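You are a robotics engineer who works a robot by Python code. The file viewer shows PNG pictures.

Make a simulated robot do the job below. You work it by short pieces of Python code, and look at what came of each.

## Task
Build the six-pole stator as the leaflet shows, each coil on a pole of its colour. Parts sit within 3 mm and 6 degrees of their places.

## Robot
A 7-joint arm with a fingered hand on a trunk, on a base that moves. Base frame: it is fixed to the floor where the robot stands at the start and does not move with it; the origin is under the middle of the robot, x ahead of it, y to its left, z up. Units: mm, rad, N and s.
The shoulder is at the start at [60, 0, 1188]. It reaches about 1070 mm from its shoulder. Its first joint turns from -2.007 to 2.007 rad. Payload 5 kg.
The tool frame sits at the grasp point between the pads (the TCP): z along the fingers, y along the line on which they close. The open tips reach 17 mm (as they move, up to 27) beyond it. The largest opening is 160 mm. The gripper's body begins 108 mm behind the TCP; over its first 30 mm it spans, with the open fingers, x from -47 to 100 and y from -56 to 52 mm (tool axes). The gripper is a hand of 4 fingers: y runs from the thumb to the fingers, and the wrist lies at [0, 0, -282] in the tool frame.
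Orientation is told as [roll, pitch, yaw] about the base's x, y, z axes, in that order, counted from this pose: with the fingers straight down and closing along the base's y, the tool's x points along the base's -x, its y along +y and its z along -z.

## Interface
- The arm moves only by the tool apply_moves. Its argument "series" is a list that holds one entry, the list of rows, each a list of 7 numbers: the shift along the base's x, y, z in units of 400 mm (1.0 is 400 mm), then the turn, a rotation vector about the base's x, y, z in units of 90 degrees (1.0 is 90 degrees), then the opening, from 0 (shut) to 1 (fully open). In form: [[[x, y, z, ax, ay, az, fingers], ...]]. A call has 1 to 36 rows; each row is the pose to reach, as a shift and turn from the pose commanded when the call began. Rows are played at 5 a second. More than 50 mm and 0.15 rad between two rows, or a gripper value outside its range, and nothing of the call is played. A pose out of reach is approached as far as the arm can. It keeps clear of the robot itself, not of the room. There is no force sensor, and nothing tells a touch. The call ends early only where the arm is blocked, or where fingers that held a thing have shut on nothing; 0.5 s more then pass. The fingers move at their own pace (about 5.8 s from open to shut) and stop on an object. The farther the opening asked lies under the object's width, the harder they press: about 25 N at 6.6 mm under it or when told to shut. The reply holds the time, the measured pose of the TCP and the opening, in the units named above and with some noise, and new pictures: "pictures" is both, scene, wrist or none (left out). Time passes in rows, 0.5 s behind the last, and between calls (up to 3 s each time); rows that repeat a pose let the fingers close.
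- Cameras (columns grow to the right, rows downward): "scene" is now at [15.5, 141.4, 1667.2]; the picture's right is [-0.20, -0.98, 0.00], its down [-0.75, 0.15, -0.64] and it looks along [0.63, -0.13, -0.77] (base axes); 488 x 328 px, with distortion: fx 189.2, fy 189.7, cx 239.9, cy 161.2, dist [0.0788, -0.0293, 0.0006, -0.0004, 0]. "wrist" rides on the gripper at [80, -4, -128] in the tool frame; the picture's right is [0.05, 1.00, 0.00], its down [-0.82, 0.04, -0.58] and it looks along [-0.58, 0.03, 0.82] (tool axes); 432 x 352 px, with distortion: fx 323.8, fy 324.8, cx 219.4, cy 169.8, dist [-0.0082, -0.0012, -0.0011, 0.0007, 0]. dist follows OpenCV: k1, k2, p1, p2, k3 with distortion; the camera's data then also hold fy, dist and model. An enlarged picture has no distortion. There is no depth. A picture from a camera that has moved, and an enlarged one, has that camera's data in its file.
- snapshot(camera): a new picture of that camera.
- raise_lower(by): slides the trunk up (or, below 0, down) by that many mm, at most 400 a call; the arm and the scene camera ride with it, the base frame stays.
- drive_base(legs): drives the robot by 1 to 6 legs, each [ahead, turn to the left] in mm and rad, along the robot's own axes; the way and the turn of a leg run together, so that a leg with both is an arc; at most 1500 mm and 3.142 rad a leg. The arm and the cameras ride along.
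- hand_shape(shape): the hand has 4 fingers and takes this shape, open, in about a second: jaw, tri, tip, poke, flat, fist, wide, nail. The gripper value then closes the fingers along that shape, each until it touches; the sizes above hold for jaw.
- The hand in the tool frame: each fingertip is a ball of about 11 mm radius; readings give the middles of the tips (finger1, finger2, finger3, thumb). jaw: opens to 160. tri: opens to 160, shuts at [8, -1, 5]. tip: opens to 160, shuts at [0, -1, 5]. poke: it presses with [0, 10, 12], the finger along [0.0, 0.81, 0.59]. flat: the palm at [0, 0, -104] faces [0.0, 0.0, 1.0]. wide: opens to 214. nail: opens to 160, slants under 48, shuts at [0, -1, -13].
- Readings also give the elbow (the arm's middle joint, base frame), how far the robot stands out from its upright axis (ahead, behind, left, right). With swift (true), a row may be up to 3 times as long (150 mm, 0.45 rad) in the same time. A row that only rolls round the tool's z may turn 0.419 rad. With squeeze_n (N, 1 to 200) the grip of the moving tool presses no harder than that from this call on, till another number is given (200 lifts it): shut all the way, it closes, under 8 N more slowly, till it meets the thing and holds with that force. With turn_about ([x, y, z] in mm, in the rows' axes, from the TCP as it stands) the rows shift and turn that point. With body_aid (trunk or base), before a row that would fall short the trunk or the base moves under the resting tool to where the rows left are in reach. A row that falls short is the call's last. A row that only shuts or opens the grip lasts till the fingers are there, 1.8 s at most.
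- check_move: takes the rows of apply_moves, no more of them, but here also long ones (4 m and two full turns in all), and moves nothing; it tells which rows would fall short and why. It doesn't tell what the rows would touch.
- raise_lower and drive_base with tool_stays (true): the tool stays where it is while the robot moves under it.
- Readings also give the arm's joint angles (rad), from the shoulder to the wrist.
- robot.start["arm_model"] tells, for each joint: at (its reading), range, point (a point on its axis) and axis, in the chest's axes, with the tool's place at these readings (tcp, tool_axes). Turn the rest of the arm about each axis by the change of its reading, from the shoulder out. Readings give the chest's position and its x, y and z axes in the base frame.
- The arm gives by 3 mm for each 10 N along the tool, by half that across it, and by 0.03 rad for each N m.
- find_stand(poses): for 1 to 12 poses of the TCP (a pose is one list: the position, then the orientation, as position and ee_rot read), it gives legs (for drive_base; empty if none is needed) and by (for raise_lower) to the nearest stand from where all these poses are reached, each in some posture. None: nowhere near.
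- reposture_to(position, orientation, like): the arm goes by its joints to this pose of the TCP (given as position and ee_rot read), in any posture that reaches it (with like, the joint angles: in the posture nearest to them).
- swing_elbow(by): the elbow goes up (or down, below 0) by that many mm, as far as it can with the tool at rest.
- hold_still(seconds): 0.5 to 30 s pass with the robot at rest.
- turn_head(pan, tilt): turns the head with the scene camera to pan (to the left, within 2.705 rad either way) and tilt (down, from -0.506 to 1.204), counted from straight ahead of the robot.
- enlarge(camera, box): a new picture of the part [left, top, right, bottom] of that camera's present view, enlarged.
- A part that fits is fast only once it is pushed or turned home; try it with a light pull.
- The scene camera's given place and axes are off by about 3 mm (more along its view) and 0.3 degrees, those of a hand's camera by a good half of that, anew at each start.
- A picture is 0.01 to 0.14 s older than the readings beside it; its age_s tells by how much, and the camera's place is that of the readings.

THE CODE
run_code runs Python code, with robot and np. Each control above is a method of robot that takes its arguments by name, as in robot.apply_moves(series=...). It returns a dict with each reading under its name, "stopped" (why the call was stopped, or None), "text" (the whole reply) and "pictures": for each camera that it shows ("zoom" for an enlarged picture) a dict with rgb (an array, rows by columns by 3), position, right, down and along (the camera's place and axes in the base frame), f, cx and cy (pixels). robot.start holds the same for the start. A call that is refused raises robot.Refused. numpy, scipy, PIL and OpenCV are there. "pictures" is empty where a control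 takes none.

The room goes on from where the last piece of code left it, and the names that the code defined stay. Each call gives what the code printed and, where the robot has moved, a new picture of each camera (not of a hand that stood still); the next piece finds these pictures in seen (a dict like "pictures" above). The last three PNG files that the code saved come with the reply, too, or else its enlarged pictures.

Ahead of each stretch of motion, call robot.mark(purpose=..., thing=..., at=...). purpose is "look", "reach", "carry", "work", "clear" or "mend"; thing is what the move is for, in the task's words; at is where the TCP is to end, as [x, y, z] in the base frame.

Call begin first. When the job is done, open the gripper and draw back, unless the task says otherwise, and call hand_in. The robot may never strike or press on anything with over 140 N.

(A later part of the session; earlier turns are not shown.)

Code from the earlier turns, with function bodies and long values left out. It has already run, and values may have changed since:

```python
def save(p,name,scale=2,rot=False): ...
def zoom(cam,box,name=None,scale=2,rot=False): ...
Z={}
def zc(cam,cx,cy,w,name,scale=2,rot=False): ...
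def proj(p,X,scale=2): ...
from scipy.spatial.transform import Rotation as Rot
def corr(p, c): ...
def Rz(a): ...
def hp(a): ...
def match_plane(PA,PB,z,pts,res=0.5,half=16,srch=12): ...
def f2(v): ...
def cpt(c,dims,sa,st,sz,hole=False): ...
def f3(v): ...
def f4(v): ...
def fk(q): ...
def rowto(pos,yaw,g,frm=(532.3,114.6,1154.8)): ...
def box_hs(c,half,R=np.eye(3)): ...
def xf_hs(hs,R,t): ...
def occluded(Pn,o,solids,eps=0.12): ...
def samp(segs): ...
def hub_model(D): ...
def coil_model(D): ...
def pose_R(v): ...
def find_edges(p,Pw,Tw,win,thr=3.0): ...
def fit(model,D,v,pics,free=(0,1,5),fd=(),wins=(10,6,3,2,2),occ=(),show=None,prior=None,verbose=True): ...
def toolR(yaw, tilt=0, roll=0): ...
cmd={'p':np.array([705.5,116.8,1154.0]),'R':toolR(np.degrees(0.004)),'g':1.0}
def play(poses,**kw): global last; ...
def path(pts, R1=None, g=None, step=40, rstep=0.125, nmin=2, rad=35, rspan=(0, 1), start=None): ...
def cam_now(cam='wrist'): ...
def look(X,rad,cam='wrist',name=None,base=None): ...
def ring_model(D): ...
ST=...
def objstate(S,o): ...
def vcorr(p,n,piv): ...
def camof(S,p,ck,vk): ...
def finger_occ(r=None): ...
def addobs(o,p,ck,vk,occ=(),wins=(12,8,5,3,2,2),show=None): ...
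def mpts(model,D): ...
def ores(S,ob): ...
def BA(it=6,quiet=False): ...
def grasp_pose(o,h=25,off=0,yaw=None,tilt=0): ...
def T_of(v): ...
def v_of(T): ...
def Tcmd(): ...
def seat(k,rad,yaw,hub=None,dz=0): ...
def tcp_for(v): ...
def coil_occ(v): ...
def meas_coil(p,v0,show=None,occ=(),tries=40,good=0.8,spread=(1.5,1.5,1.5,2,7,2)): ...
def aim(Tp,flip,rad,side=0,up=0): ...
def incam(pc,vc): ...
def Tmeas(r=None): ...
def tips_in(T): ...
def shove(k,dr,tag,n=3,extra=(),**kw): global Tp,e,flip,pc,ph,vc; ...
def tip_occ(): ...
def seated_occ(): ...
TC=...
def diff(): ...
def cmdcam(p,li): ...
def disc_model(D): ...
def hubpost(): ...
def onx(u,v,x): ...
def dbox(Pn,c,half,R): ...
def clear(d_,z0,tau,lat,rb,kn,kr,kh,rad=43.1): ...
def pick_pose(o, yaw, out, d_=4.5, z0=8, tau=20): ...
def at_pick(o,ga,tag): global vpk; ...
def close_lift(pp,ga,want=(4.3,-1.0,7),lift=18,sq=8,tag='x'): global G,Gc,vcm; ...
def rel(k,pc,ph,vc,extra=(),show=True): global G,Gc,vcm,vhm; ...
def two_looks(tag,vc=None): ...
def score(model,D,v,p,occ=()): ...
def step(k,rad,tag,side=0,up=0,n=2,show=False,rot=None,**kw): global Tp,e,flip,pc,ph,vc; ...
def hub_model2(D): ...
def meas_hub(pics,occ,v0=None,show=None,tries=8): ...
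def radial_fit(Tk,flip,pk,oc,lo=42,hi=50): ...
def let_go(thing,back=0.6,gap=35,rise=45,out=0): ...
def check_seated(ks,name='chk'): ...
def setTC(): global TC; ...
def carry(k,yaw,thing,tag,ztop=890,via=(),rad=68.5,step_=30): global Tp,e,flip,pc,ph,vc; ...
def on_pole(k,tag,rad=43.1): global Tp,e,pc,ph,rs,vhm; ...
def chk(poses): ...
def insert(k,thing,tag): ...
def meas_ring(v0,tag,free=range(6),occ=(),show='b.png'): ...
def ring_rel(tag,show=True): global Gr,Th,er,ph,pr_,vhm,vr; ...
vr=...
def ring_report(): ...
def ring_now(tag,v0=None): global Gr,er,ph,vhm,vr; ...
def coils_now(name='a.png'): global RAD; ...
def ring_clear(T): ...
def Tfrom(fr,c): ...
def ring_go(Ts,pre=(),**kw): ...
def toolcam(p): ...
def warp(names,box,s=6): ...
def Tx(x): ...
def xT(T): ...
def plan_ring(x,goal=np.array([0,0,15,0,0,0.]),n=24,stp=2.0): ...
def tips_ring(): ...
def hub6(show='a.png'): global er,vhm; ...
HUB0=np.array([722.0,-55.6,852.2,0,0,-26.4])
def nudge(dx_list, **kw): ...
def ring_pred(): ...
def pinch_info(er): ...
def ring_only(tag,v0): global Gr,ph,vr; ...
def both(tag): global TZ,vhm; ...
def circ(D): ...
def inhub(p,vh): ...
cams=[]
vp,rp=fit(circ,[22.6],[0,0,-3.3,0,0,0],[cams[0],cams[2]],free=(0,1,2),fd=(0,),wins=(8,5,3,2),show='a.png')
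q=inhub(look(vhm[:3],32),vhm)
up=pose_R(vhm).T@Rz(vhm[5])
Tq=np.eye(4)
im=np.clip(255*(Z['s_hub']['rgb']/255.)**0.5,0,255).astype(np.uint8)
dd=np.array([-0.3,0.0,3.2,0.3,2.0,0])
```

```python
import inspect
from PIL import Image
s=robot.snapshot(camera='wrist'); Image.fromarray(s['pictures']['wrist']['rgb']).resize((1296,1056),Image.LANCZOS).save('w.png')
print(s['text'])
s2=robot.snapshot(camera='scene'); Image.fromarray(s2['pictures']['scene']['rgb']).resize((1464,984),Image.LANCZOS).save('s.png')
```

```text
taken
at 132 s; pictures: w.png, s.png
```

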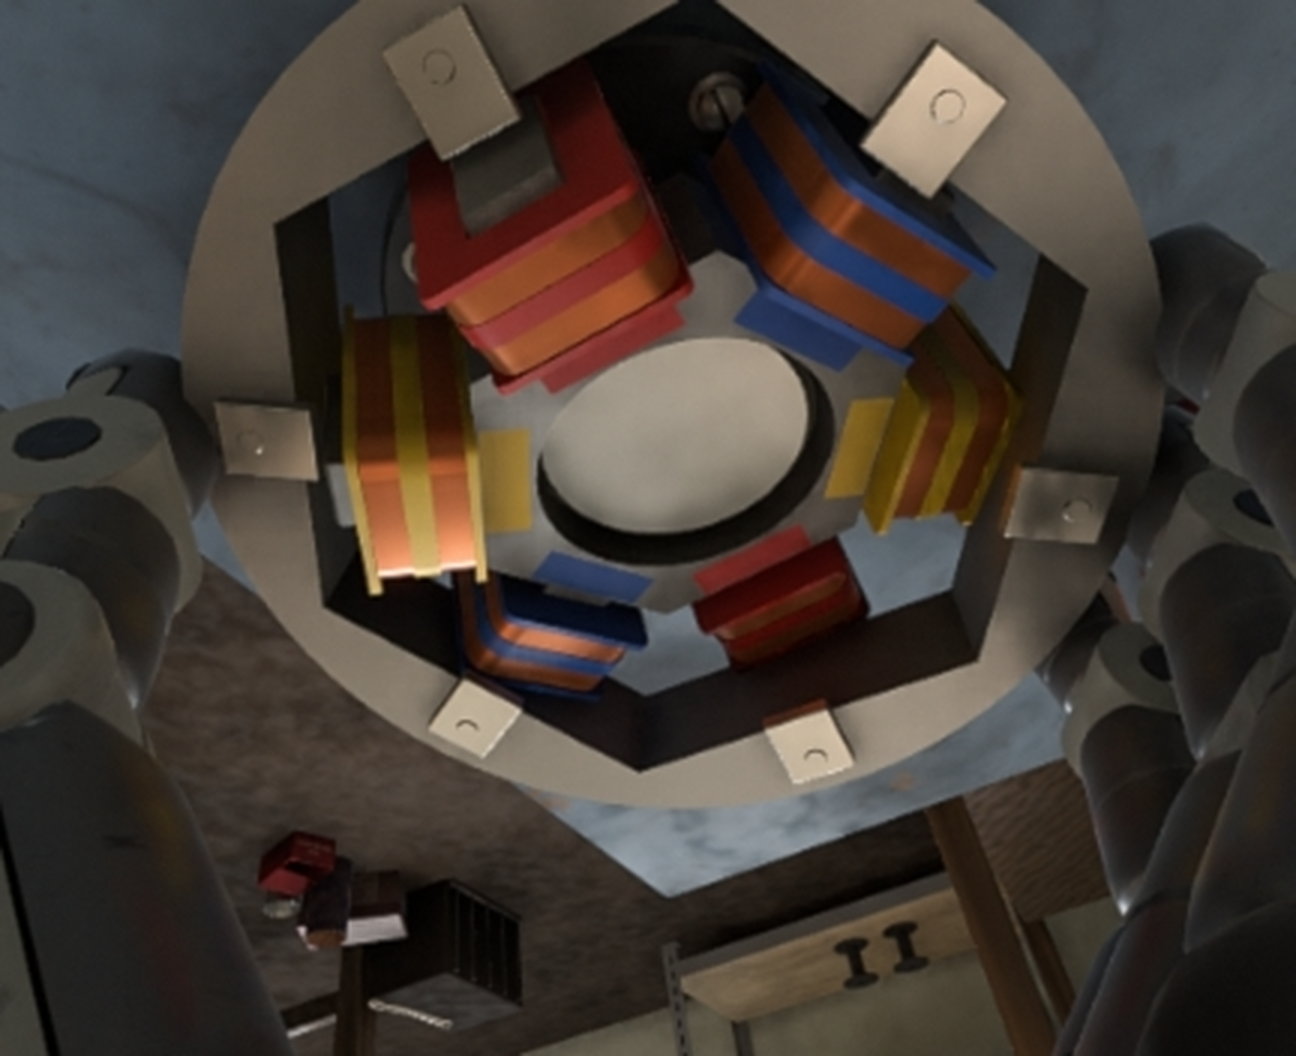

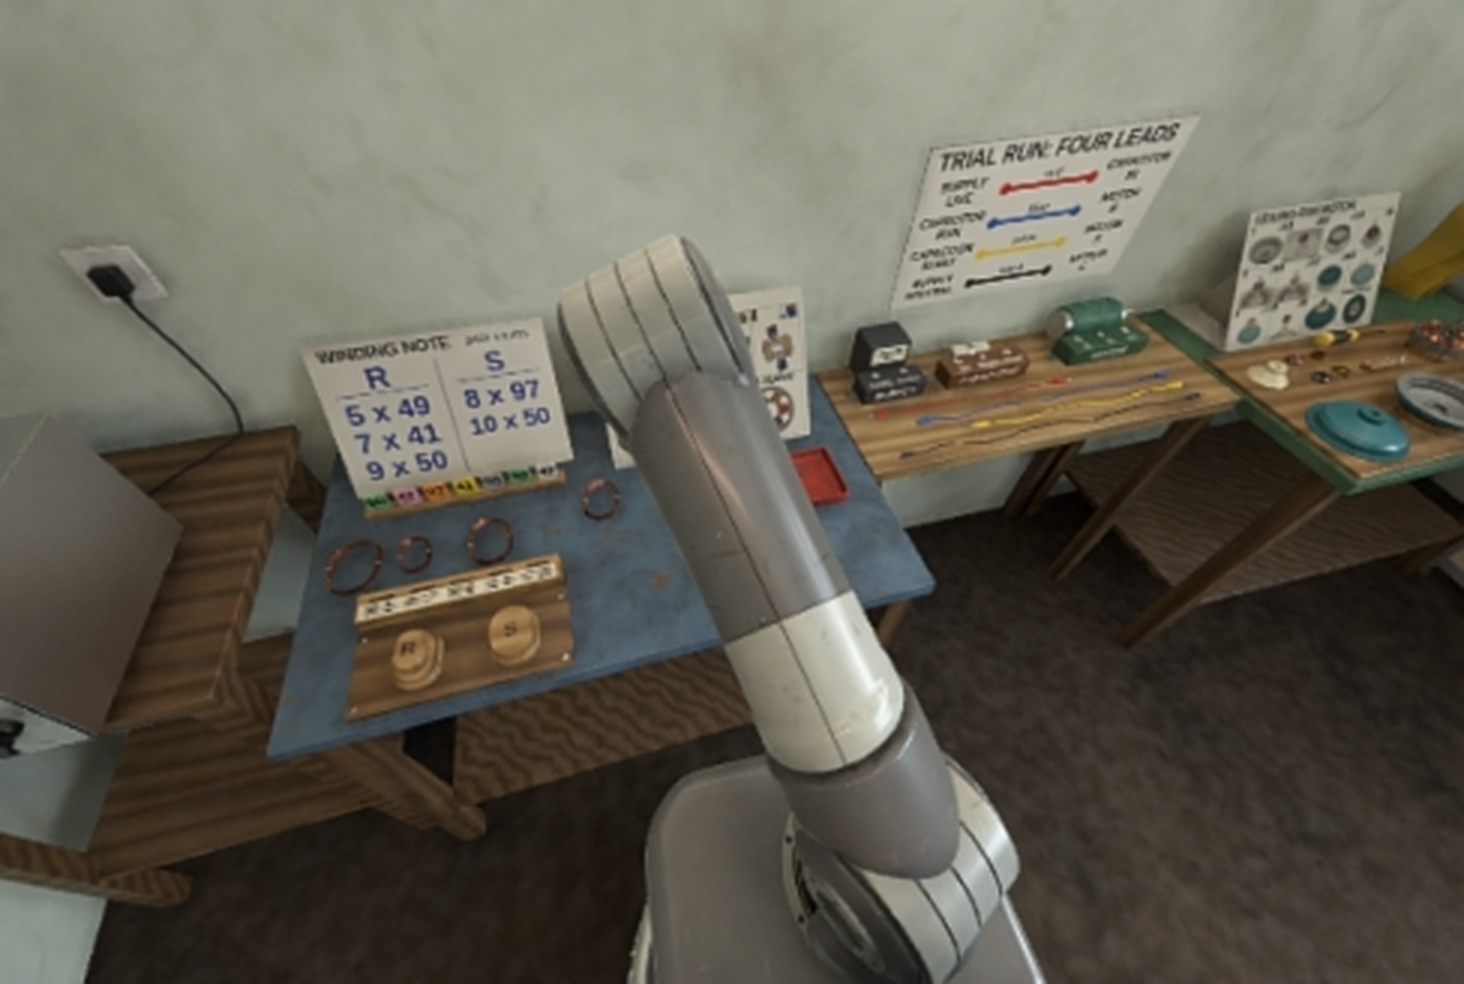

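```python
both('n0')
print(vr,vhm,er)
pinch_info(er)
```

```text
ring score 0.89 fit [721.01 -48.86 860.96 -13.97 -11.69 -27.53]  n 280 of 294 med 0.15
hub score 0.86 fit [723.56 -55.59 855.15   1.35   4.55 -27.33]  n 206 of 208 med 0.1
>> ring in hub [ -5.8    4.93   5.25 -15.25 -16.28  -0.62] tops [ 20.88   0.39 -15.24 -10.37  10.11  25.74]
[[-1.01 -0.37  0.79  0.51 -0.12  4.58]
 [-0.09  1.97  0.27  1.97 -0.32  0.  ]]
tips in ring [-11.6  -14.59 -16.84  -4.74]
[721.01 -48.86 860.96 -13.97 -11.69 -27.53] [723.56 -55.59 855.15   1.35   4.55 -27.33] [ -5.8    4.93   5.25 -15.25 -16.28  -0.62]
 pair 0 beta 1.54 alpha 16.08 poles 113.71 coils 111.46 vs 112.89
 pair 1 beta -1.57 alpha -4.95 poles 113.63 coils 110.36 vs 112.89
 pair 2 beta -1.77 alpha -21.30 poles 112.31 coils 112.88 vs 112.89
at 132 s; pictures: g_n0.png, b.png, a.png
```

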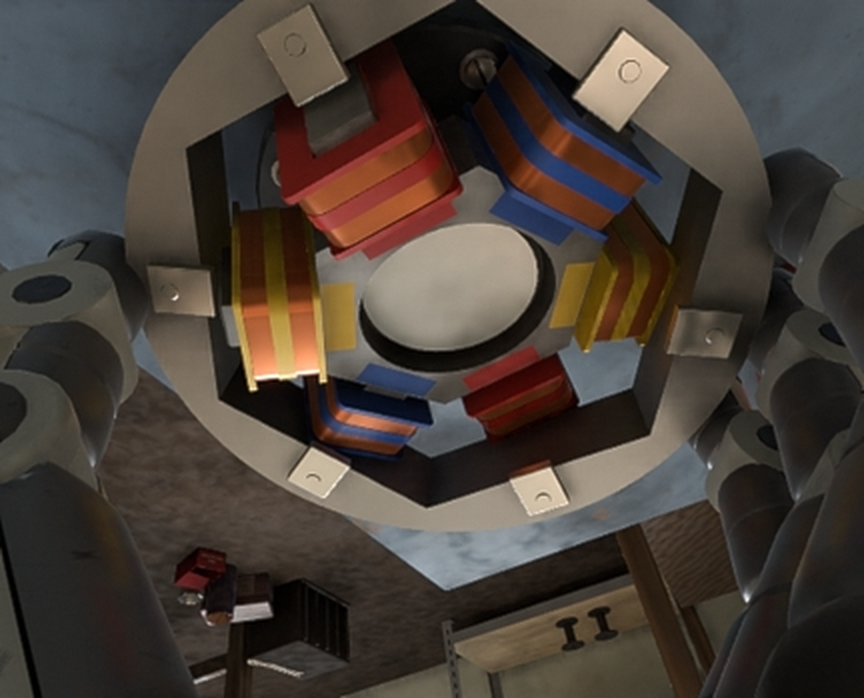

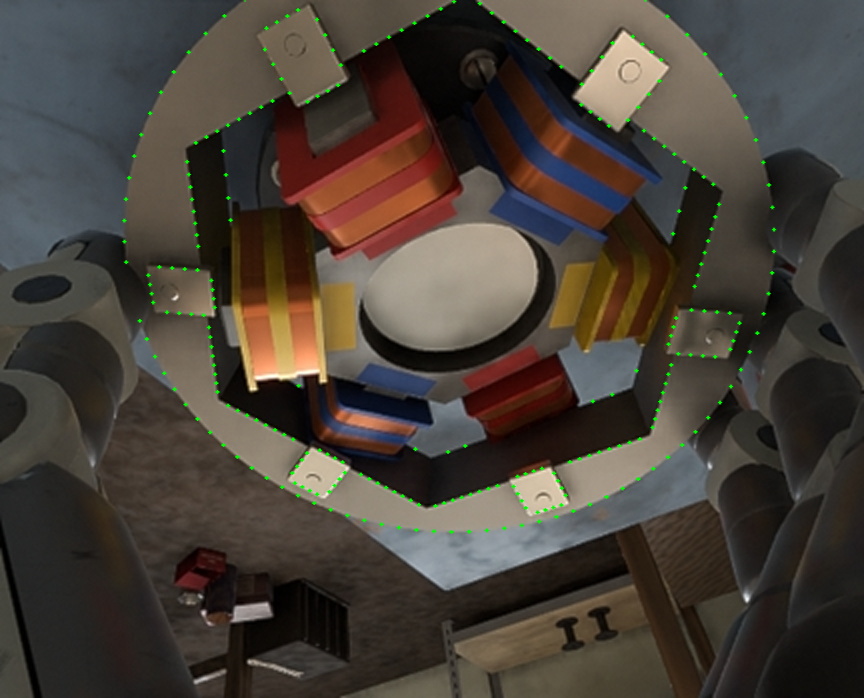

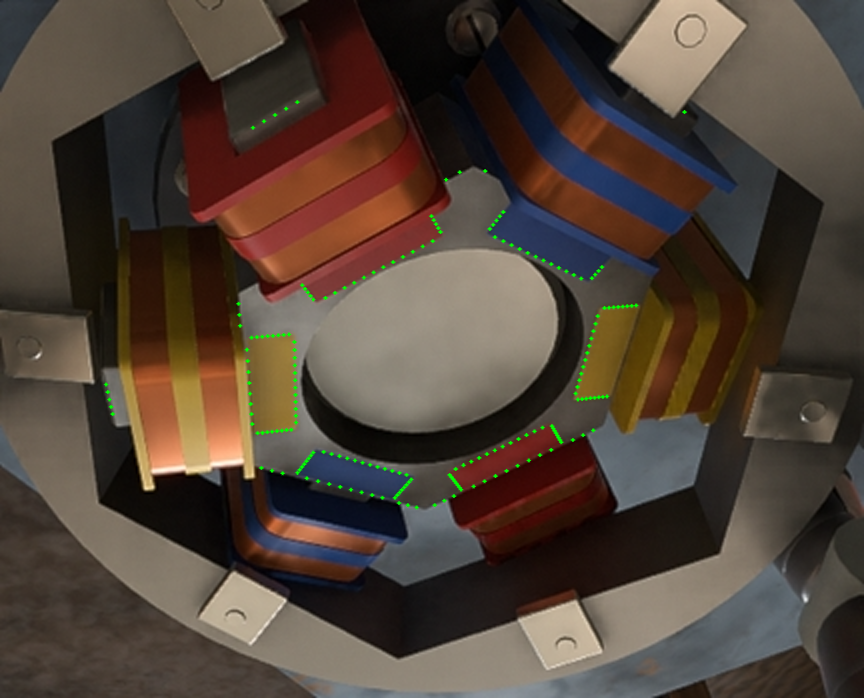

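```python
def HP(az,r,z): return HUB0[:3]+Rz(HUB0[5]+az)@np.array([r,0,z])
HUB0=np.array(HUB0,float)
Tm=Tmeas();M=T_of(HUB0)@np.linalg.inv(T_of(vhm))@Tm
print(v_of(Tm),v_of(M))
p1,R1=M[:3,3],M[:3,:3]
rows=path([p1],R1,0.0,step=2.5,rstep=0.035,nmin=3)
Rp=toolR(-191.4);pp=HP(120,85,78)
up=path([p1-R1[:,2]*62,pp],Rp,1.0,step=30,rstep=0.14,rad=15,rspan=(0.4,1),start=(p1,R1,1.0))
print(len(rows),len(up),pp)
if chk([(p1,R1),(p1-R1[:,2]*62,R1),(pp,Rp)]):
    robot.mark(purpose='mend',thing='ring',at=[float(x) for x in p1])
    play(rows+[(p1,R1,1.0)])
```

```text
[720.5  -52.4  857.8  116.39 120.13 -28.27] [718.74 -52.32 854.47 128.1  100.7  -12.12]
5 24 [716.66  29.23 930.2 ]
every row is in reach
fingertips at the last pose, as now bent (base frame): [[731.0, -51.0, 924.0], [700.0, -51.0, 923.0], [672.0, -39.0, 924.0], [733.0, 110.0, 925.0]]
rows 6 t 134.2 stopped None pos [719.5, -51.9, 854.4] err [ 0.76  0.42 -0.07] [ 0.16  0.15 -0.13] gap 160.1 
 tips [[30.5, 90.0, 7.4], [-0.2, 89.9, 5.9], [-29.9, 90.6, 6.7], [0.4, -93.5, 3.8]] q [-0.565, 0.752, -0.6, 2.105, 0.318, 0.351, 0.105] trunk [-797.0, 193.0]
at 134 s; pictures: scene, wrist
```

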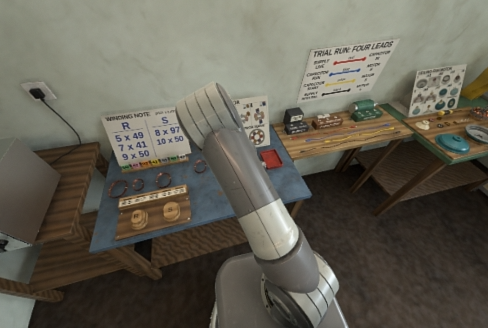

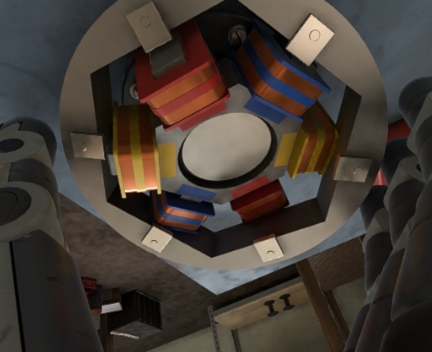

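```python
vhm=HUB0.copy()
both('n1');pinch_info(er);coils_now('c.png')
```

```text
ring score 0.9 fit [718.02 -48.91 858.05 -15.32 -16.59 -27.11]  n 283 of 296 med 0.16
hub score 0.94 fit [721.07 -56.1  852.75   0.1    0.05 -26.52]  n 191 of 193 med 0.07
>> ring in hub [ -5.94   5.08   5.29 -15.42 -16.64  -0.59] tops [ 21.24   0.46 -15.49 -10.66  10.12  26.07]
[[-0.61 -0.31  0.87  0.51 -0.18  4.94]
 [-0.13  2.02  0.29  1.92 -0.32  0.11]]
tips in ring [-12.49 -15.64 -17.91  -4.25]
 pair 0 beta 1.65 alpha 16.43 poles 113.66 coils 111.56 vs 112.89
 pair 1 beta -1.54 alpha -4.91 poles 113.62 coils 110.33 vs 112.89
 pair 2 beta -1.80 alpha -21.62 poles 112.19 coils 112.87 vs 112.89
0 radial 43.05 score 0.61
1 radial 43.30 score 0.70
2 radial 44.25 score 0.67
3 radial 43.05 score 0.82
4 radial 45.10 score 0.75
5 radial 43.00 score 0.52
at 134 s; pictures: b.png, a.png, c.png
```

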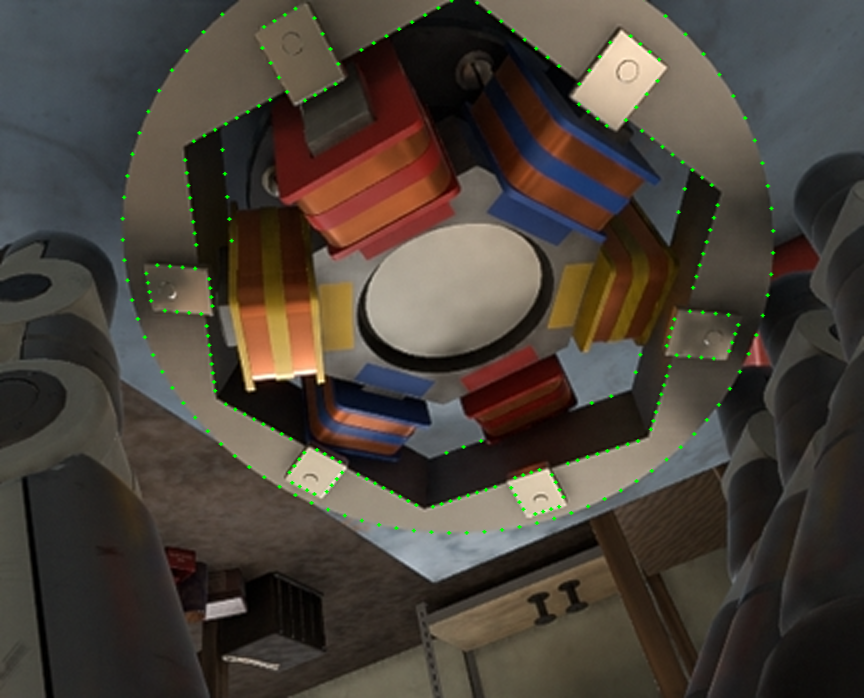

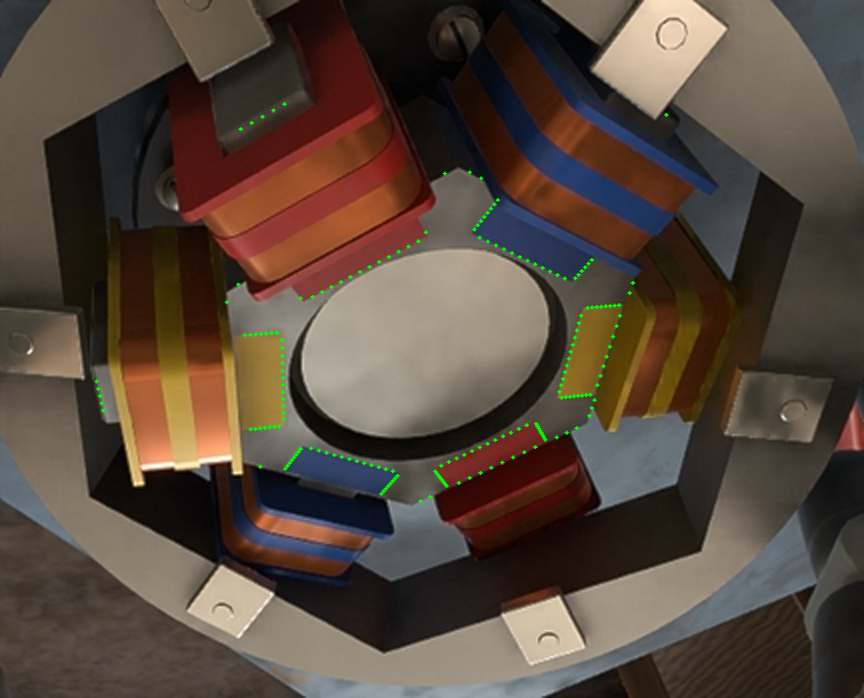

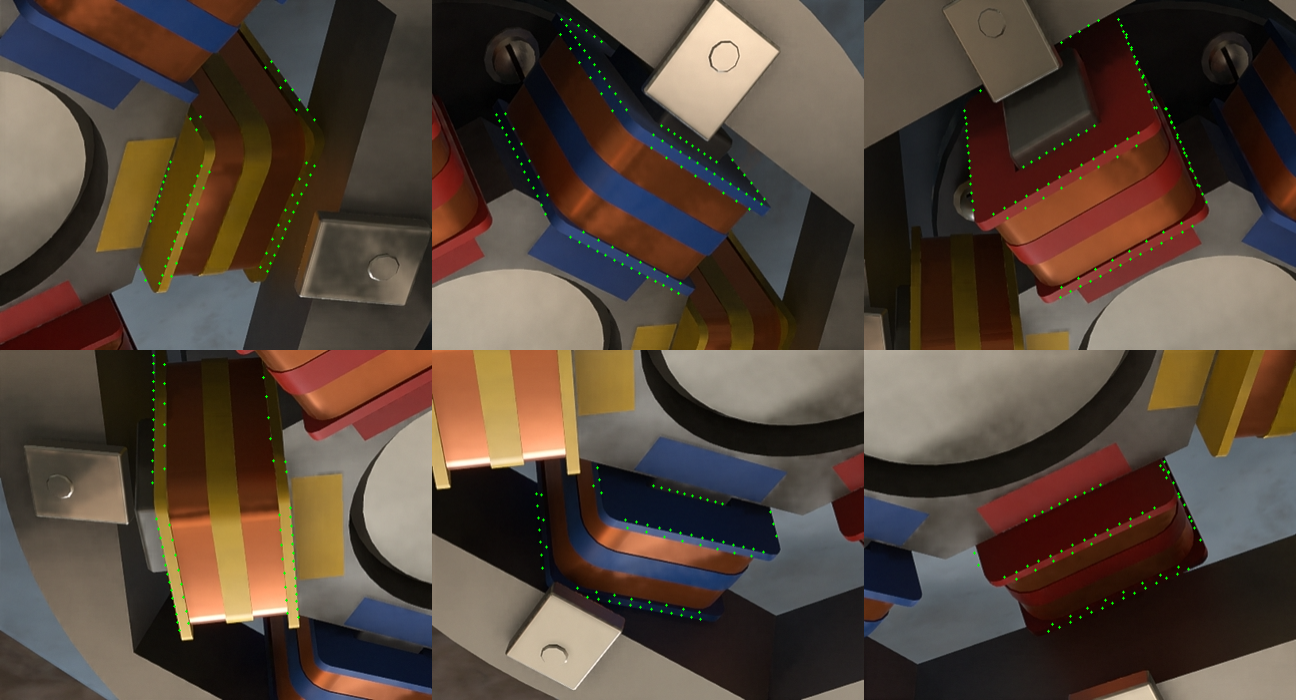

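```python
robot.mark(purpose='mend',thing='red coil',at=[float(x) for x in pp])
up=path([cmd['p']-cmd['R'][:,2]*62,pp],Rp,1.0,step=30,rstep=0.145,rad=15,rspan=(0.3,1))
play(up)
r=robot.hand_shape(shape='poke');last=r;print(r['text'])
```

```text
rows 20 t 138.7 stopped None pos [716.7, 29.4, 929.2] err [ 0.04  0.17 -1.  ] [ 0.15 -0.15 -0.32] gap 159.9 
 tips [[30.4, 89.8, 5.8], [-0.4, 90.7, 5.5], [-29.9, 90.6, 6.7], [0.4, -93.5, 3.8]] q [-0.805, 0.73, -0.925, 2.012, 0.565, 0.956, 0.918] trunk [-797.0, 193.0]
clock: 140.3
position: [716.6, 29.5, 929.2]
ee_rot: [-0.002, 0.002, 2.938]
finger_gap: 0.2
shape: poke
fingertips: [[30.1, 12.6, -38.0], [-1.0, 17.0, -36.7], [-30.9, 13.7, -38.3], [1.0, -0.3, 4.5]]
joint angles: [-0.805, 0.73, -0.925, 2.012, 0.564, 0.956, 0.918]
elbow: [447.1, 178.3, 1460.9]
trunk travel left (down, up): [-797.0, 193.0]
robot x, y, heading: [174.6, 1.2, 0.003]
stands out: [650.0, 302.0, 345.0, 345.0]
chest position: [173.3, -0.1, 1187.3]
chest axes: [[1.0, 0.003, -0.0001], [-0.003, 1.0, -0.0001], [0.0001, 0.0001, 1.0]]
head pan, tilt: [-0.201, 0.871]
at 140 s; pictures: scene, wrist
```

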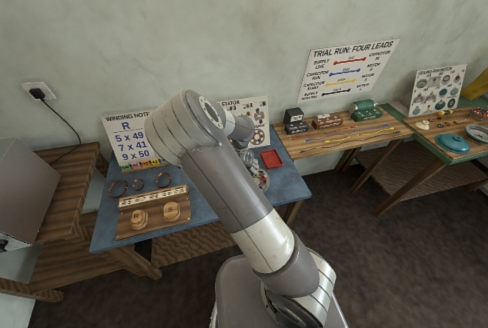

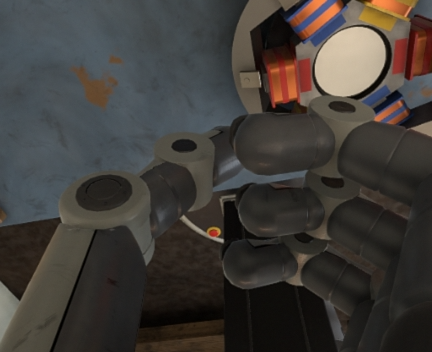

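```python
p=zc('wrist',160,170,230,'th',scale=2)
print(p['rgb'].shape,p['f'],p['cx'],p['cy'])
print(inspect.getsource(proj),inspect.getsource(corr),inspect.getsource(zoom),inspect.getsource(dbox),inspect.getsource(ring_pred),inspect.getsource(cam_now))
q=look(HUB0[:3],130,cam='scene',name='sc1')
```

```text
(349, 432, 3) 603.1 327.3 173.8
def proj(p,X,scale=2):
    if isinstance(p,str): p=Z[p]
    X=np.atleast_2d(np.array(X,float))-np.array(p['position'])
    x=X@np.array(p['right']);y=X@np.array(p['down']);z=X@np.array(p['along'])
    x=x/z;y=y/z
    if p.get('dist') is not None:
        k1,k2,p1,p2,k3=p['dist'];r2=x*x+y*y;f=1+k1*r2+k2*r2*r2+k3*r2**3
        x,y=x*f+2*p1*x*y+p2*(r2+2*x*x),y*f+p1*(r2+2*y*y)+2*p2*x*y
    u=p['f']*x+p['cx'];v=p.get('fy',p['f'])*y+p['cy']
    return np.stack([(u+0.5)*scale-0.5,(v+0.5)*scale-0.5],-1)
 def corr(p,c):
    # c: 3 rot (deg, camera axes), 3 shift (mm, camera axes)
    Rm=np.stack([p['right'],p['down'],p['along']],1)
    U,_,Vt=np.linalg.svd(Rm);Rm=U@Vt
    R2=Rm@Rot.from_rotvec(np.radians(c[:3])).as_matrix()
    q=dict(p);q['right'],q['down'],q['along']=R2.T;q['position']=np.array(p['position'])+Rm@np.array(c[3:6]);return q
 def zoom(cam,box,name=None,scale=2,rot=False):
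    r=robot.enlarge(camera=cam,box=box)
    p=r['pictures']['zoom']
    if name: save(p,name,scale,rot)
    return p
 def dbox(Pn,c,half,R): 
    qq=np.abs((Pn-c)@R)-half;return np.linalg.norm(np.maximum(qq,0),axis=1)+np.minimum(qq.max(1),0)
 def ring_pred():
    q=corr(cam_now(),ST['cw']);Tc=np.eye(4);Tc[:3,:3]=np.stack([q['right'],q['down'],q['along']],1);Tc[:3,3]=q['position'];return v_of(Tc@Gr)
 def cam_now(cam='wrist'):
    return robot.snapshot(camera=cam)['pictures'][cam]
at 140 s; pictures: th.png, sc1.png
```

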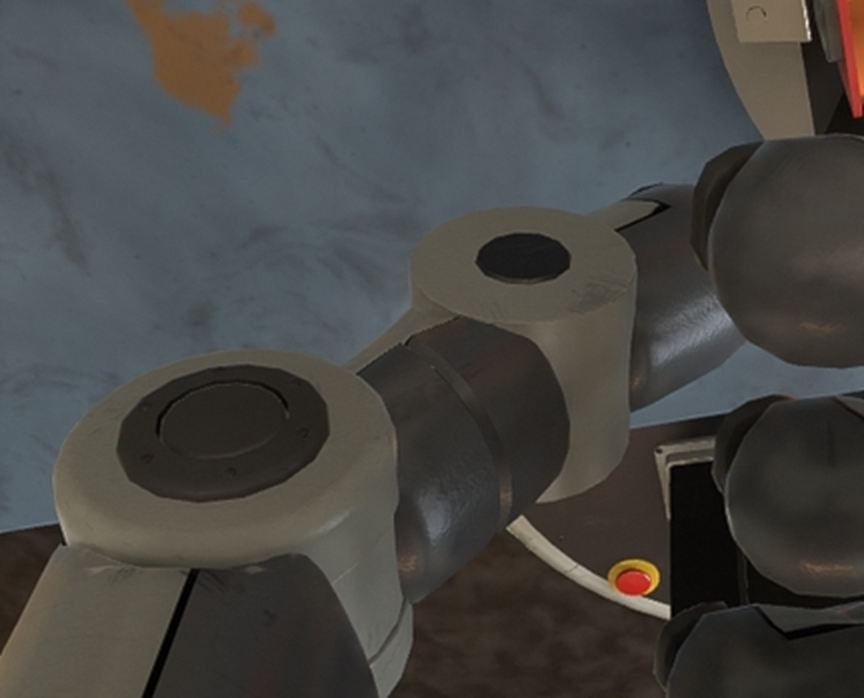

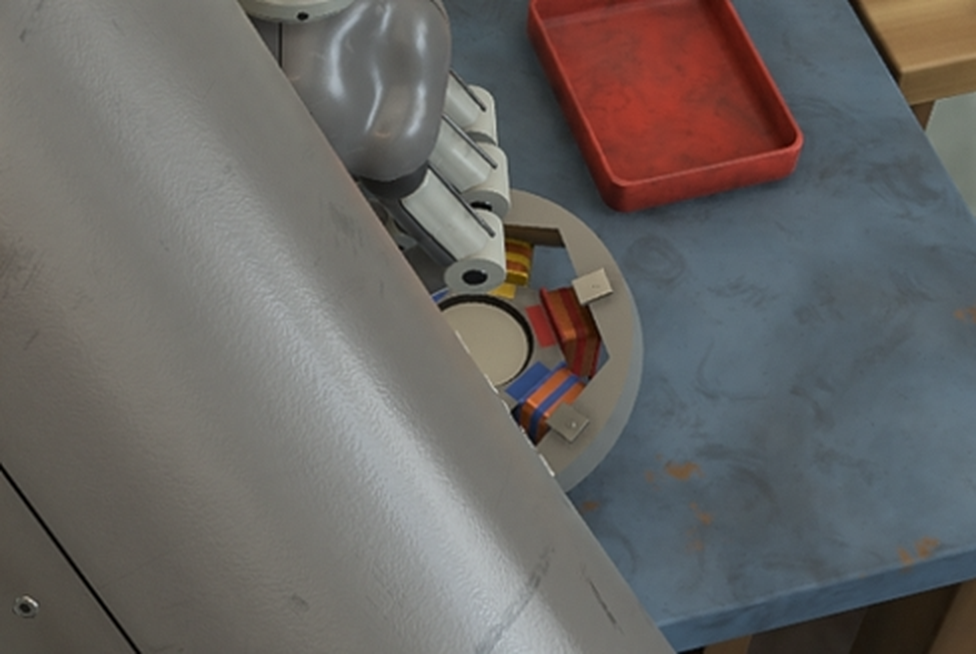

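```python
def ray_tool(p,u,v,scale=2,T=None):
    q=corr(p,ST['cw']);x=((u+.5)/scale-.5-q['cx'])/q['f'];y=((v+.5)/scale-.5-q['cy'])/q['f']
    d=q['right']*x+q['down']*y+q['along'];Rc=np.stack([q['right'],q['down'],q['along']],1)
    return TC[:3,3],TC[:3,:3]@Rc.T@d
def onx(p,u,v,x):
    o,d=ray_tool(p,u,v);return o+d*(x-o[0])/d[0]
for nm,u,v,x in [('dist',523,259,14),('dist L',411,272,14),('dist R',635,262,14),('mid',224,432,16),('mid L',54,480,15),('mid R',398,440,15)]:
    print(nm,onx(Z['th'],u,v,x))
for nm,u,v,x in [('open dist',22,285,14),('open dist R',83,285,14),('open mid',10,400,16),('open tip R',117,300,0)]:
    print(nm,onx(Z['g_n1'],u,v,x))
```

```text
dist [ 14.   -16.39 -17.47]
dist L [ 14.   -27.99 -21.12]
dist R [ 14.    -4.13 -17.08]
mid [ 16.   -38.73 -51.12]
mid L [ 15.   -50.98 -56.84]
mid R [ 15.   -24.22 -50.09]
open dist [ 14.   -84.84 -21.66]
open dist R [ 14.   -73.35 -20.68]
open mid [ 16.   -67.12 -57.47]
open tip R [  0.   -76.7   -4.28]
at 140 s; pictures: none, as the robot has not moved
```

```python
pf=zc('wrist',330,150,200,'fg',scale=2)
b=cam_now()
def onx_full(u,v,x):
    o,d=ray_tool(b,u,v,scale=1);return o+d*(x-o[0])/d[0]
print(onx_full(340,106,42),onx_full(333,182,12),onx_full(303,238,-18))
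BALL=np.array([0.5,-0.3,4.5])
def seg(a,b,n): return np.linspace(np.array(a,float),np.array(b,float),n)
TH=np.vstack([seg(BALL,[0,-16.4,-17.5],10),seg([0,-16.4,-17.5],[0,-38.7,-51],10)[1:]])
FG=np.vstack([np.vstack([seg([x,13,-38],[x,41,-35],6),seg([x,41,-35],[x,71,-60],6)]) for x in(-30,0,30)])
def d_ring(Pw,Tr):
    L=(Pw-Tr[:3,3])@Tr[:3,:3];r=np.hypot(L[:,0],L[:,1]);hx=np.max([L[:,:2]@Rz(60*k)[:2,0] for k in range(6)],0)
    a=np.maximum(r-74.05,56.44-hx);bz=np.abs(L[:,2]+11)-11
    d=np.hypot(np.maximum(a,0),np.maximum(bz,0))+np.minimum(np.maximum(a,bz),0)
    for k in range(6): d=np.minimum(d,dbox(L,Rz(60*k)@[60.6,0,1.25],np.array([7.3,5.85,1.25]),Rz(60*k)))
    return d
def d_core(Pw,Th):
    L=(Pw-Th[:3,3])@Th[:3,:3];d=np.full(len(L),99.)
    for j in range(6):
        R=Rz(60*j);d=np.minimum(d,np.minimum(dbox(L,R@[30,0,-11],np.array([25.9,7,11]),R),dbox(L,R@[RAD[j],0,-11.05],np.array([9.05,15,19]),R)))
    return d
def pokeR(az,tau):
    # wrist leans toward hub azimuth az by tau
    R=toolR(HUB0[5]+az+90);return R@Rot.from_rotvec([-np.radians(tau),0,0]).as_matrix()
def poke_pose(c,az,tau):
    R=pokeR(az,tau);return np.array(c)-R@BALL,R
def poke_clear(p,R,Tr=None,Th=None):
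    Tr=T_of(vr) if Tr is None else Tr;Th=T_of(vhm) if Th is None else Th
    t=TH@R.T+p;f=FG@R.T+p;dt=d_ring(t,Tr)-12.5;i=dt.argmin()
    g=np.array([d_ring(t[i:i+1]+e*0.05,Tr)[0]-d_ring(t[i:i+1]-e*0.05,Tr)[0] for e in np.eye(3)])/0.1
    return dict(th_ring=round(dt[i],1),i=int(i),up=round(np.degrees(np.arcsin(np.clip(-g[2],-1,1)))),th_core=round((d_core(t,Th)-12.5).min(),1),f_ring=round((d_ring(f,Tr)-12).min(),1),f_core=round((d_core(f,Th)-12).min(),1),table=round(t[:,2].min()-12.5-800.7,1))
print(pokeR(105,0)-Rp, pokeR(105,30)[:,2])
for az,laz,tau in [(72,72,30),(72,90,35),(72,105,40),(75,90,40),(78,90,40),(85,100,40)]:
    for r_ in np.arange(92,60,-0.5):
        p_,R_=poke_pose(HP(az,r_,-37),laz,tau);c_=poke_clear(p_,R_)
        if c_['th_ring']<0.3:break
    print(az,laz,tau,r_,c_);chk([(p_,R_)])
```

```text
[ 42.    35.13 -35.03] [ 12.    40.44 -35.28] [-18.    35.16 -35.52]
[[-0. -0.  0.]
 [-0.  0.  0.]
 [ 0.  0.  0.]] [-0.1  -0.49 -0.87]
72 72 30 80.0 {'th_ring': np.float64(0.1), 'i': 0, 'up': 43, 'th_core': np.float64(15.5), 'f_ring': np.float64(-4.2), 'f_core': np.float64(2.5), 'table': np.float64(2.0)}
every row is in reach
fingertips at the last pose, as now bent (base frame): [[806.0, -12.0, 859.0], [781.0, 6.0, 860.0], [763.0, 30.0, 859.0], [777.0, 2.0, 816.0]]
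72 90 35 80.0 {'th_ring': np.float64(0.1), 'i': 0, 'up': 43, 'th_core': np.float64(15.5), 'f_ring': np.float64(4.2), 'f_core': np.float64(6.0), 'table': np.float64(2.0)}
every row is in reach
fingertips at the last pose, as now bent (base frame): [[810.0, 0.0, 858.0], [782.0, 10.0, 859.0], [756.0, 27.0, 858.0], [777.0, 2.0, 816.0]]
72 105 40 80.0 {'th_ring': np.float64(0.1), 'i': 0, 'up': 43, 'th_core': np.float64(15.5), 'f_ring': np.float64(6.7), 'f_core': np.float64(6.3), 'table': np.float64(2.0)}
every row is in reach
fingertips at the last pose, as now bent (base frame): [[810.0, 12.0, 856.0], [780.0, 15.0, 858.0], [751.0, 24.0, 856.0], [777.0, 2.0, 816.0]]
75 90 40 80.5 {'th_ring': np.float64(-0.1), 'i': 0, 'up': 38, 'th_core': np.float64(15.6), 'f_ring': np.float64(8.1), 'f_core': np.float64(10.3), 'table': np.float64(2.0)}
every row is in reach
fingertips at the last pose, as now bent (base frame): [[809.0, 7.0, 856.0], [780.0, 17.0, 858.0], [755.0, 34.0, 856.0], [775.0, 5.0, 816.0]]
78 90 40 81.5 {'th_ring': np.float64(0.2), 'i': 0, 'up': 31, 'th_core': np.float64(16.6), 'f_ring': np.float64(8.8), 'f_core': np.float64(11.5), 'table': np.float64(2.0)}
every row is in reach
fingertips at the last pose, as now bent (base frame): [[806.0, 10.0, 856.0], [778.0, 20.0, 858.0], [753.0, 37.0, 856.0], [772.0, 8.0, 816.0]]
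85 100 40 82.0 {'th_ring': np.float64(0.1), 'i': 0, 'up': 19, 'th_core': np.float64(18.6), 'f_ring': np.float64(12.4), 'f_core': np.float64(10.1), 'table': np.float64(2.0)}
every row is in reach
fingertips at the last pose, as now bent (base frame): [[798.0, 22.0, 856.0], [768.0, 27.0, 858.0], [740.0, 39.0, 856.0], [764.0, 15.0, 816.0]]
at 140 s; pictures: scene, wrist, fg.png
```

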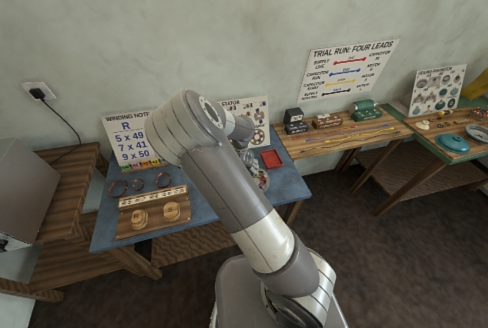

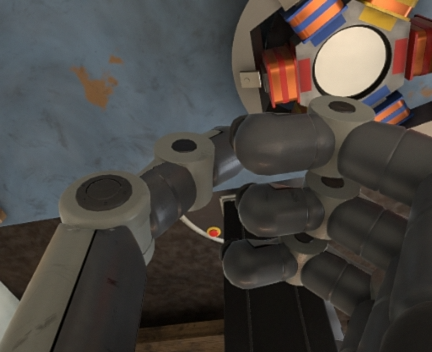

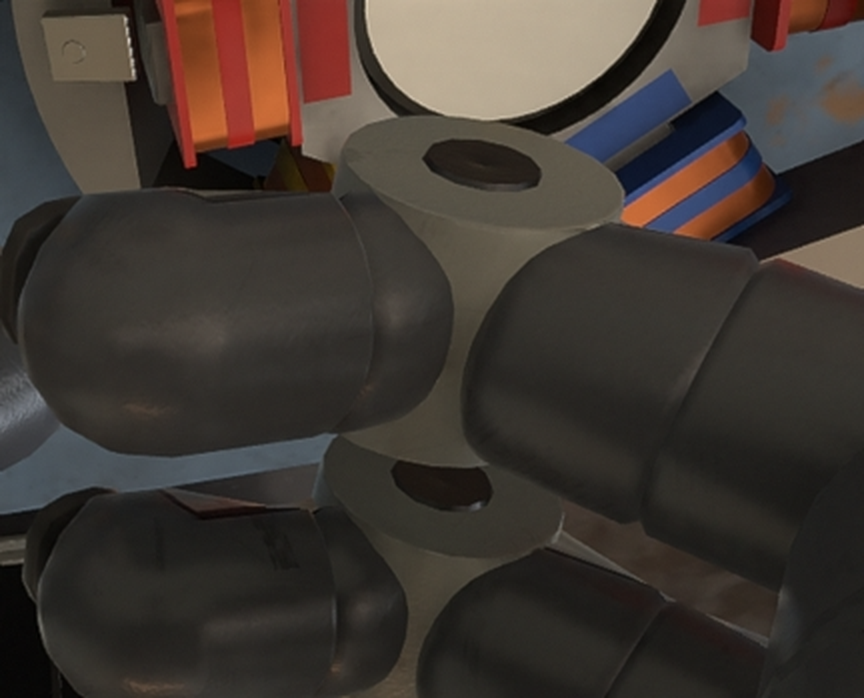

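```python
FG=np.vstack([np.vstack([seg([x,13+d,-38],[x,35+d,-35],6),seg([x,35+d,-35],[x,68+d,-55],6)]) for x,d in((-30,0),(0,5),(30,0))])
Rk=pokeR(98,40)
def bp(c,R=None): return np.array(c)-(Rk if R is None else R)@BALL
tgt=bp(HP(120,69,17))
rows=path([tgt],Rk,cmd['g'],step=25,rstep=0.14)
for r_ in rows[::2]+rows[-1:]: print(poke_clear(r_[0],r_[1]))
print(cmd['g'])
if chk([(r_[0],r_[1]) for r_ in rows]):
    robot.mark(purpose='mend',thing='red coil',at=[float(x) for x in tgt])
    play(rows)
```

```text
{'th_ring': np.float64(72.9), 'i': 0, 'up': -72, 'th_core': np.float64(56.7), 'f_ring': np.float64(96.0), 'f_core': np.float64(87.0), 'table': np.float64(109.3)}
{'th_ring': np.float64(57.1), 'i': 0, 'up': -71, 'th_core': np.float64(41.3), 'f_ring': np.float64(88.0), 'f_core': np.float64(80.3), 'table': np.float64(94.1)}
{'th_ring': np.float64(36.3), 'i': 0, 'up': -70, 'th_core': np.float64(21.4), 'f_ring': np.float64(72.5), 'f_core': np.float64(62.2), 'table': np.float64(74.0)}
{'th_ring': np.float64(20.9), 'i': 0, 'up': -67, 'th_core': np.float64(8.0), 'f_ring': np.float64(58.2), 'f_core': np.float64(48.1), 'table': np.float64(59.1)}
{'th_ring': np.float64(17.8), 'i': 0, 'up': -67, 'th_core': np.float64(5.7), 'f_ring': np.float64(55.1), 'f_core': np.float64(45.2), 'table': np.float64(56.0)}
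1.0
every row is in reach
fingertips at the last pose, as now bent (base frame): [[751.0, 20.0, 910.0], [721.0, 26.0, 912.0], [694.0, 39.0, 910.0], [717.0, 13.0, 870.0]]
rows 8 t 142.4 stopped None pos [717.4, 16.4, 872.6] err [-0.63  0.45 -0.24] [-0.23 -0.17  0.26] gap 0.2 
 tips [[29.8, 13.6, -39.0], [-0.4, 14.4, -38.7], [-30.0, 14.0, -38.5], [1.0, -0.3, 4.5]] q [-1.061, 1.302, -1.07, 1.676, 0.168, 1.278, 1.454] trunk [-797.0, 193.0]
at 142 s; pictures: scene, wrist
```

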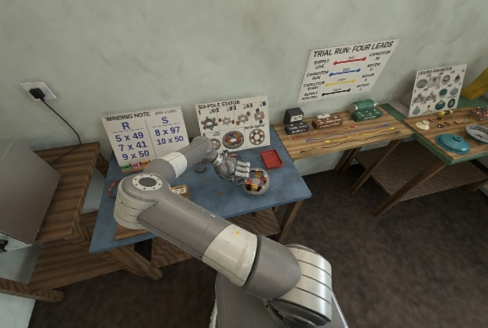

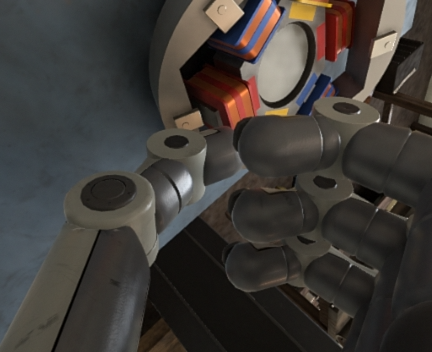

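```python
print({k:v for k,v in ST.items() if k in('cw','cs','hub')},list(ST))
finger_occ_jaw=finger_occ
def finger_occ(r=None):
    r=r or last
    if r['shape']!='poke': return finger_occ_jaw(r)
    T=Tmeas();P=np.vstack([TH[::2],FG])@T[:3,:3].T+T[:3,3]
    return [('s',x,14.5) for x in P]
def scene_meas(tag,v_r=None,v_h=None,rad=95,hub=True):
    global vrs,vhs
    pn=look(HUB0[:3]+[0,10,-5],rad,cam='scene',name='s_'+tag);q=corr(pn,ST['cs']) if 'cs' in ST else pn
    oc=finger_occ()+seated_occ();rng=np.random.default_rng(0);best=(-1,None)
    v0=vrs if v_r is None else v_r
    for i in range(24):
        v=np.array(v0,float)+(rng.normal(size=6)*[2,2,2,2.5,2.5,1] if i else 0)
        try: v=fit(ring_model,ST['RD'],v,[q],free=range(6),wins=(10,6,4,3,2),occ=oc,verbose=False)
        except Exception: continue
        sc=score(ring_model,ST['RD'],v,q,oc)
        if sc>best[0]: best=(sc,v)
        if sc>0.85:break
    print('S ring score',round(best[0],2),end=' ');vrs=fit(ring_model,ST['RD'],best[1],[q],free=range(6),wins=(2,1.5),occ=oc,show='sr.png')
    if not hub: return
    ro=[xf_hs(s_,pose_R(vrs),vrs[:3]) for s_ in ring_model(ST['RD'])[2]];oc=oc+ro;best=(-1,None);v0=vhs if v_h is None else v_h
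    for i in range(18):
        v=[np.array(v0,float),v_of(T_of(vrs)@np.linalg.inv(T_of(er)))][i%2]+(rng.normal(size=6)*[1,1,1,1,1,1] if i>1 else 0)
        try: v=fit(hub_model2,ST['HD'],v,[q],free=range(6),wins=(5,4,3,2),occ=oc,verbose=False)
        except Exception: continue
        sc=score(hub_model2,ST['HD'],v,q,oc)
        if sc>best[0]: best=(sc,v)
        if sc>0.9:break
    vhs=best[1];print('S hub',round(best[0],2),vhs,'ring in hub',v_of(np.linalg.inv(T_of(vhs))@T_of(vrs)))
def wrist_meas(tag,v0=None):
    global ring_pred
    keep=ring_pred;vv=np.array(vr if v0 is None else v0);ring_pred=lambda:vv
    try: return both(tag)
    finally: ring_pred=keep
VR1,VH1,ER1=vr.copy(),vhm.copy(),er.copy()
wrist_meas('n2');scene_meas('n2',VR1,VH1)
print('ball in hub',tips_in(T_of(vhm))[3],Rz(-120)@tips_in(T_of(vhm))[3])
```

```text
{'cw': array([-0.08, -0.15, -0.07, -0.63, -2.08, -3.43]), 'cs': array([ 0.17,  0.32, -0.08,  0.44, -3.08, -4.46]), 'hub': array([722.6 , -56.47, 852.4 , -26.73])} ['cw', 'cs', 'zt', 'HD', 'CD', 'RD', 'hub', 'ring', 'r1', 'y1', 'y2', 'b1', 'r2', 'b2', 'w0', 'w1', 'w2', 's0', 's1', 'w4', 'w5', 'w18', 'w21', 'w27', 'w30', 'w51']
ring score 0.86 fit [718.48 -47.3  858.72 -15.44 -16.75 -27.16]  n 112 of 186 med 0.17
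hub score 0.86 fit [721.17 -54.9  853.1   -0.21  -0.22 -26.3 ]  n 154 of 154 med 0.12
>> ring in hub [ -5.76   5.6    5.67 -15.24 -16.53  -0.87] tops [ 21.52   0.93 -14.92 -10.19  10.4   26.25]
[[-0.34  0.25  1.32  0.36 -0.63  5.07]
 [ 0.14  2.69  0.43  1.78  0.03 -0.25]]
tips in ring [50.68 60.69 64.93  2.37]
S ring score 0.93 fit [718.91 -48.55 858.32 -15.57 -16.51 -27.1 ]  n 234 of 230 med 0.08
S hub 0.77 [724.36 -56.65 849.33   0.37  -0.24 -26.39] ring in hub [ -8.45   4.89   9.   -15.95 -16.26  -0.62]
ball in hub [-33.52  59.69  16.23] [68.45 -0.81 16.23]
at 142 s; pictures: a.png, s_n2.png, sr.png
```

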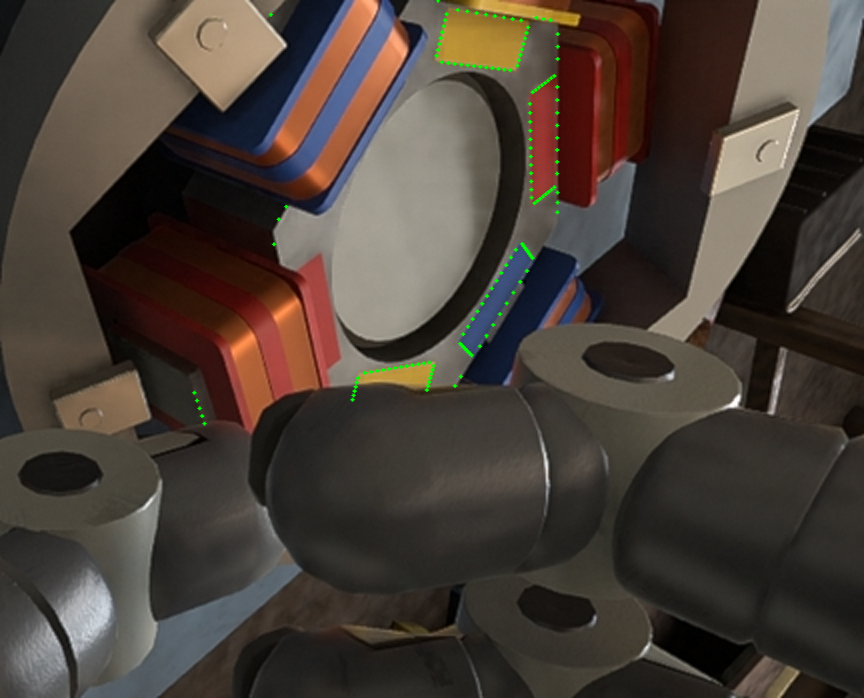

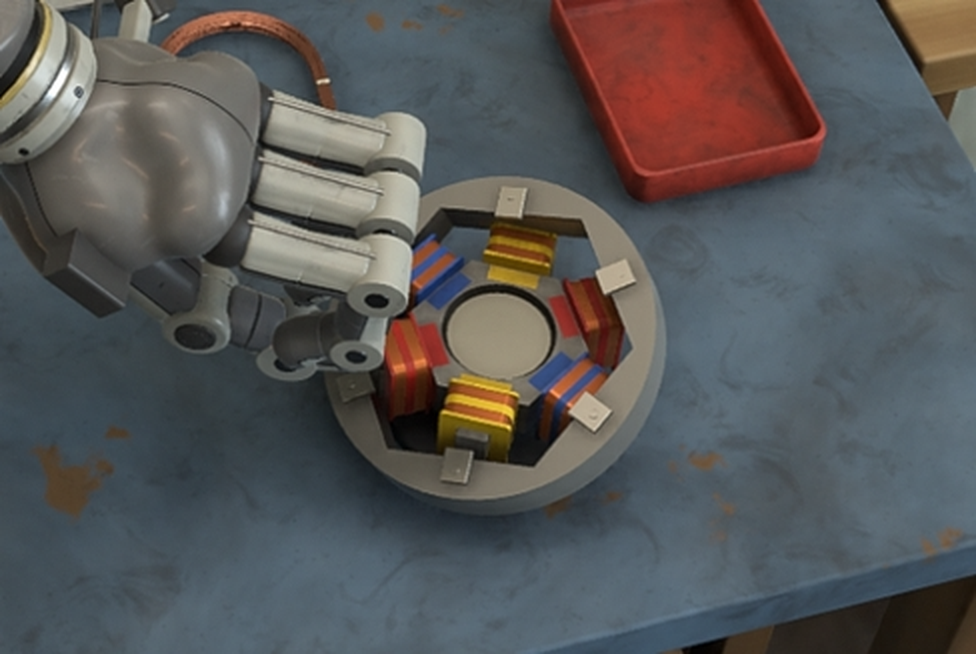

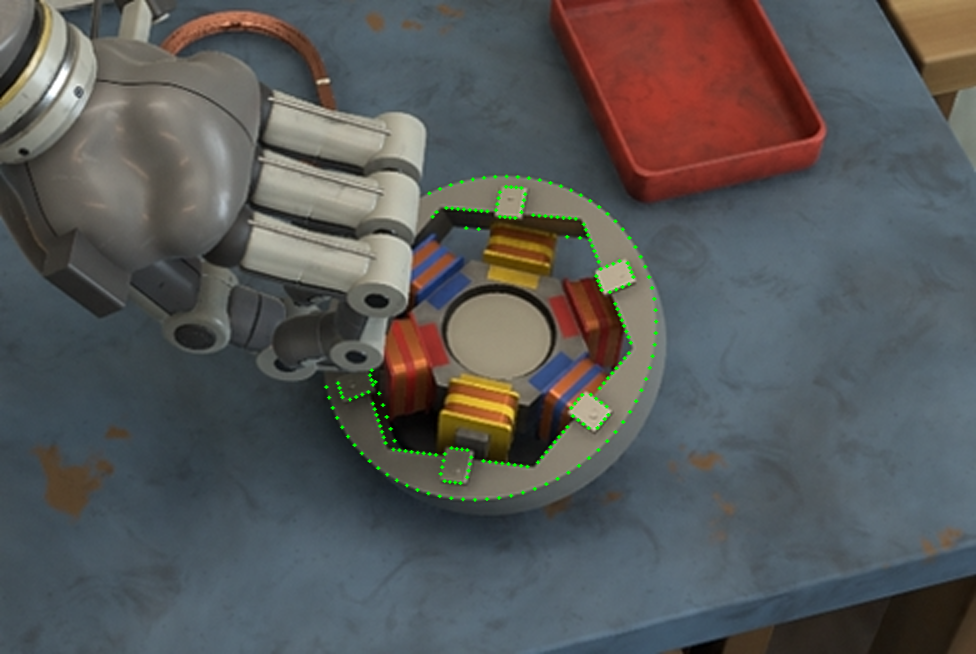

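```python
A2=Rz(HUB0[5]+120)
tgt=cmd['p']+A2@[-7.2,0.8,-2.3]
robot.mark(purpose='mend',thing='red coil',at=[float(x) for x in tgt])
play(path([tgt],Rk,1.0,step=3))
wrist_meas('n3');coils_now('c.png')
print('ball',Rz(-120)@tips_in(T_of(vhm))[3])
```

```text
rows 4 t 143.5 stopped None pos [718.9, 9.5, 871.9] err [1.21 0.79 1.36] [-0.06 -0.22  0.38] gap 0.2 
 tips [[29.8, 13.6, -39.0], [-0.4, 14.4, -38.7], [-30.0, 14.0, -38.5], [0.3, 0.7, 4.2]] q [-1.054, 1.302, -1.07, 1.684, 0.175, 1.262, 1.449] trunk [-797.0, 193.0]
ring score 0.82 fit [719.59 -48.33 857.86 -15.42 -16.7  -27.33]  n 109 of 181 med 0.18
hub score 0.76 fit [722.53 -55.7  852.36  -0.19  -0.26 -26.42]  n 157 of 168 med 0.14
>> ring in hub [ -5.89   5.27   5.54 -15.24 -16.44  -0.9 ] tops [ 21.31   0.76 -15.01 -10.24  10.31  26.09]
[[-0.56 -0.12  1.12  0.54 -0.36  4.95]
 [-0.04  2.34  0.26  1.97  0.01 -0.05]]
tips in ring [47.7  57.63 61.8  -0.68]
0 radial 43.05 score 0.92
1 radial 43.45 score 0.57
2 radial 42.90 score 0.43
3 radial 42.90 score 0.06
4 radial 45.20 score 0.40
5 radial 42.90 score 0.66
ball [62.09  0.42 17.08]
at 143 s; pictures: scene, wrist, b.png, a.png, c.png
```

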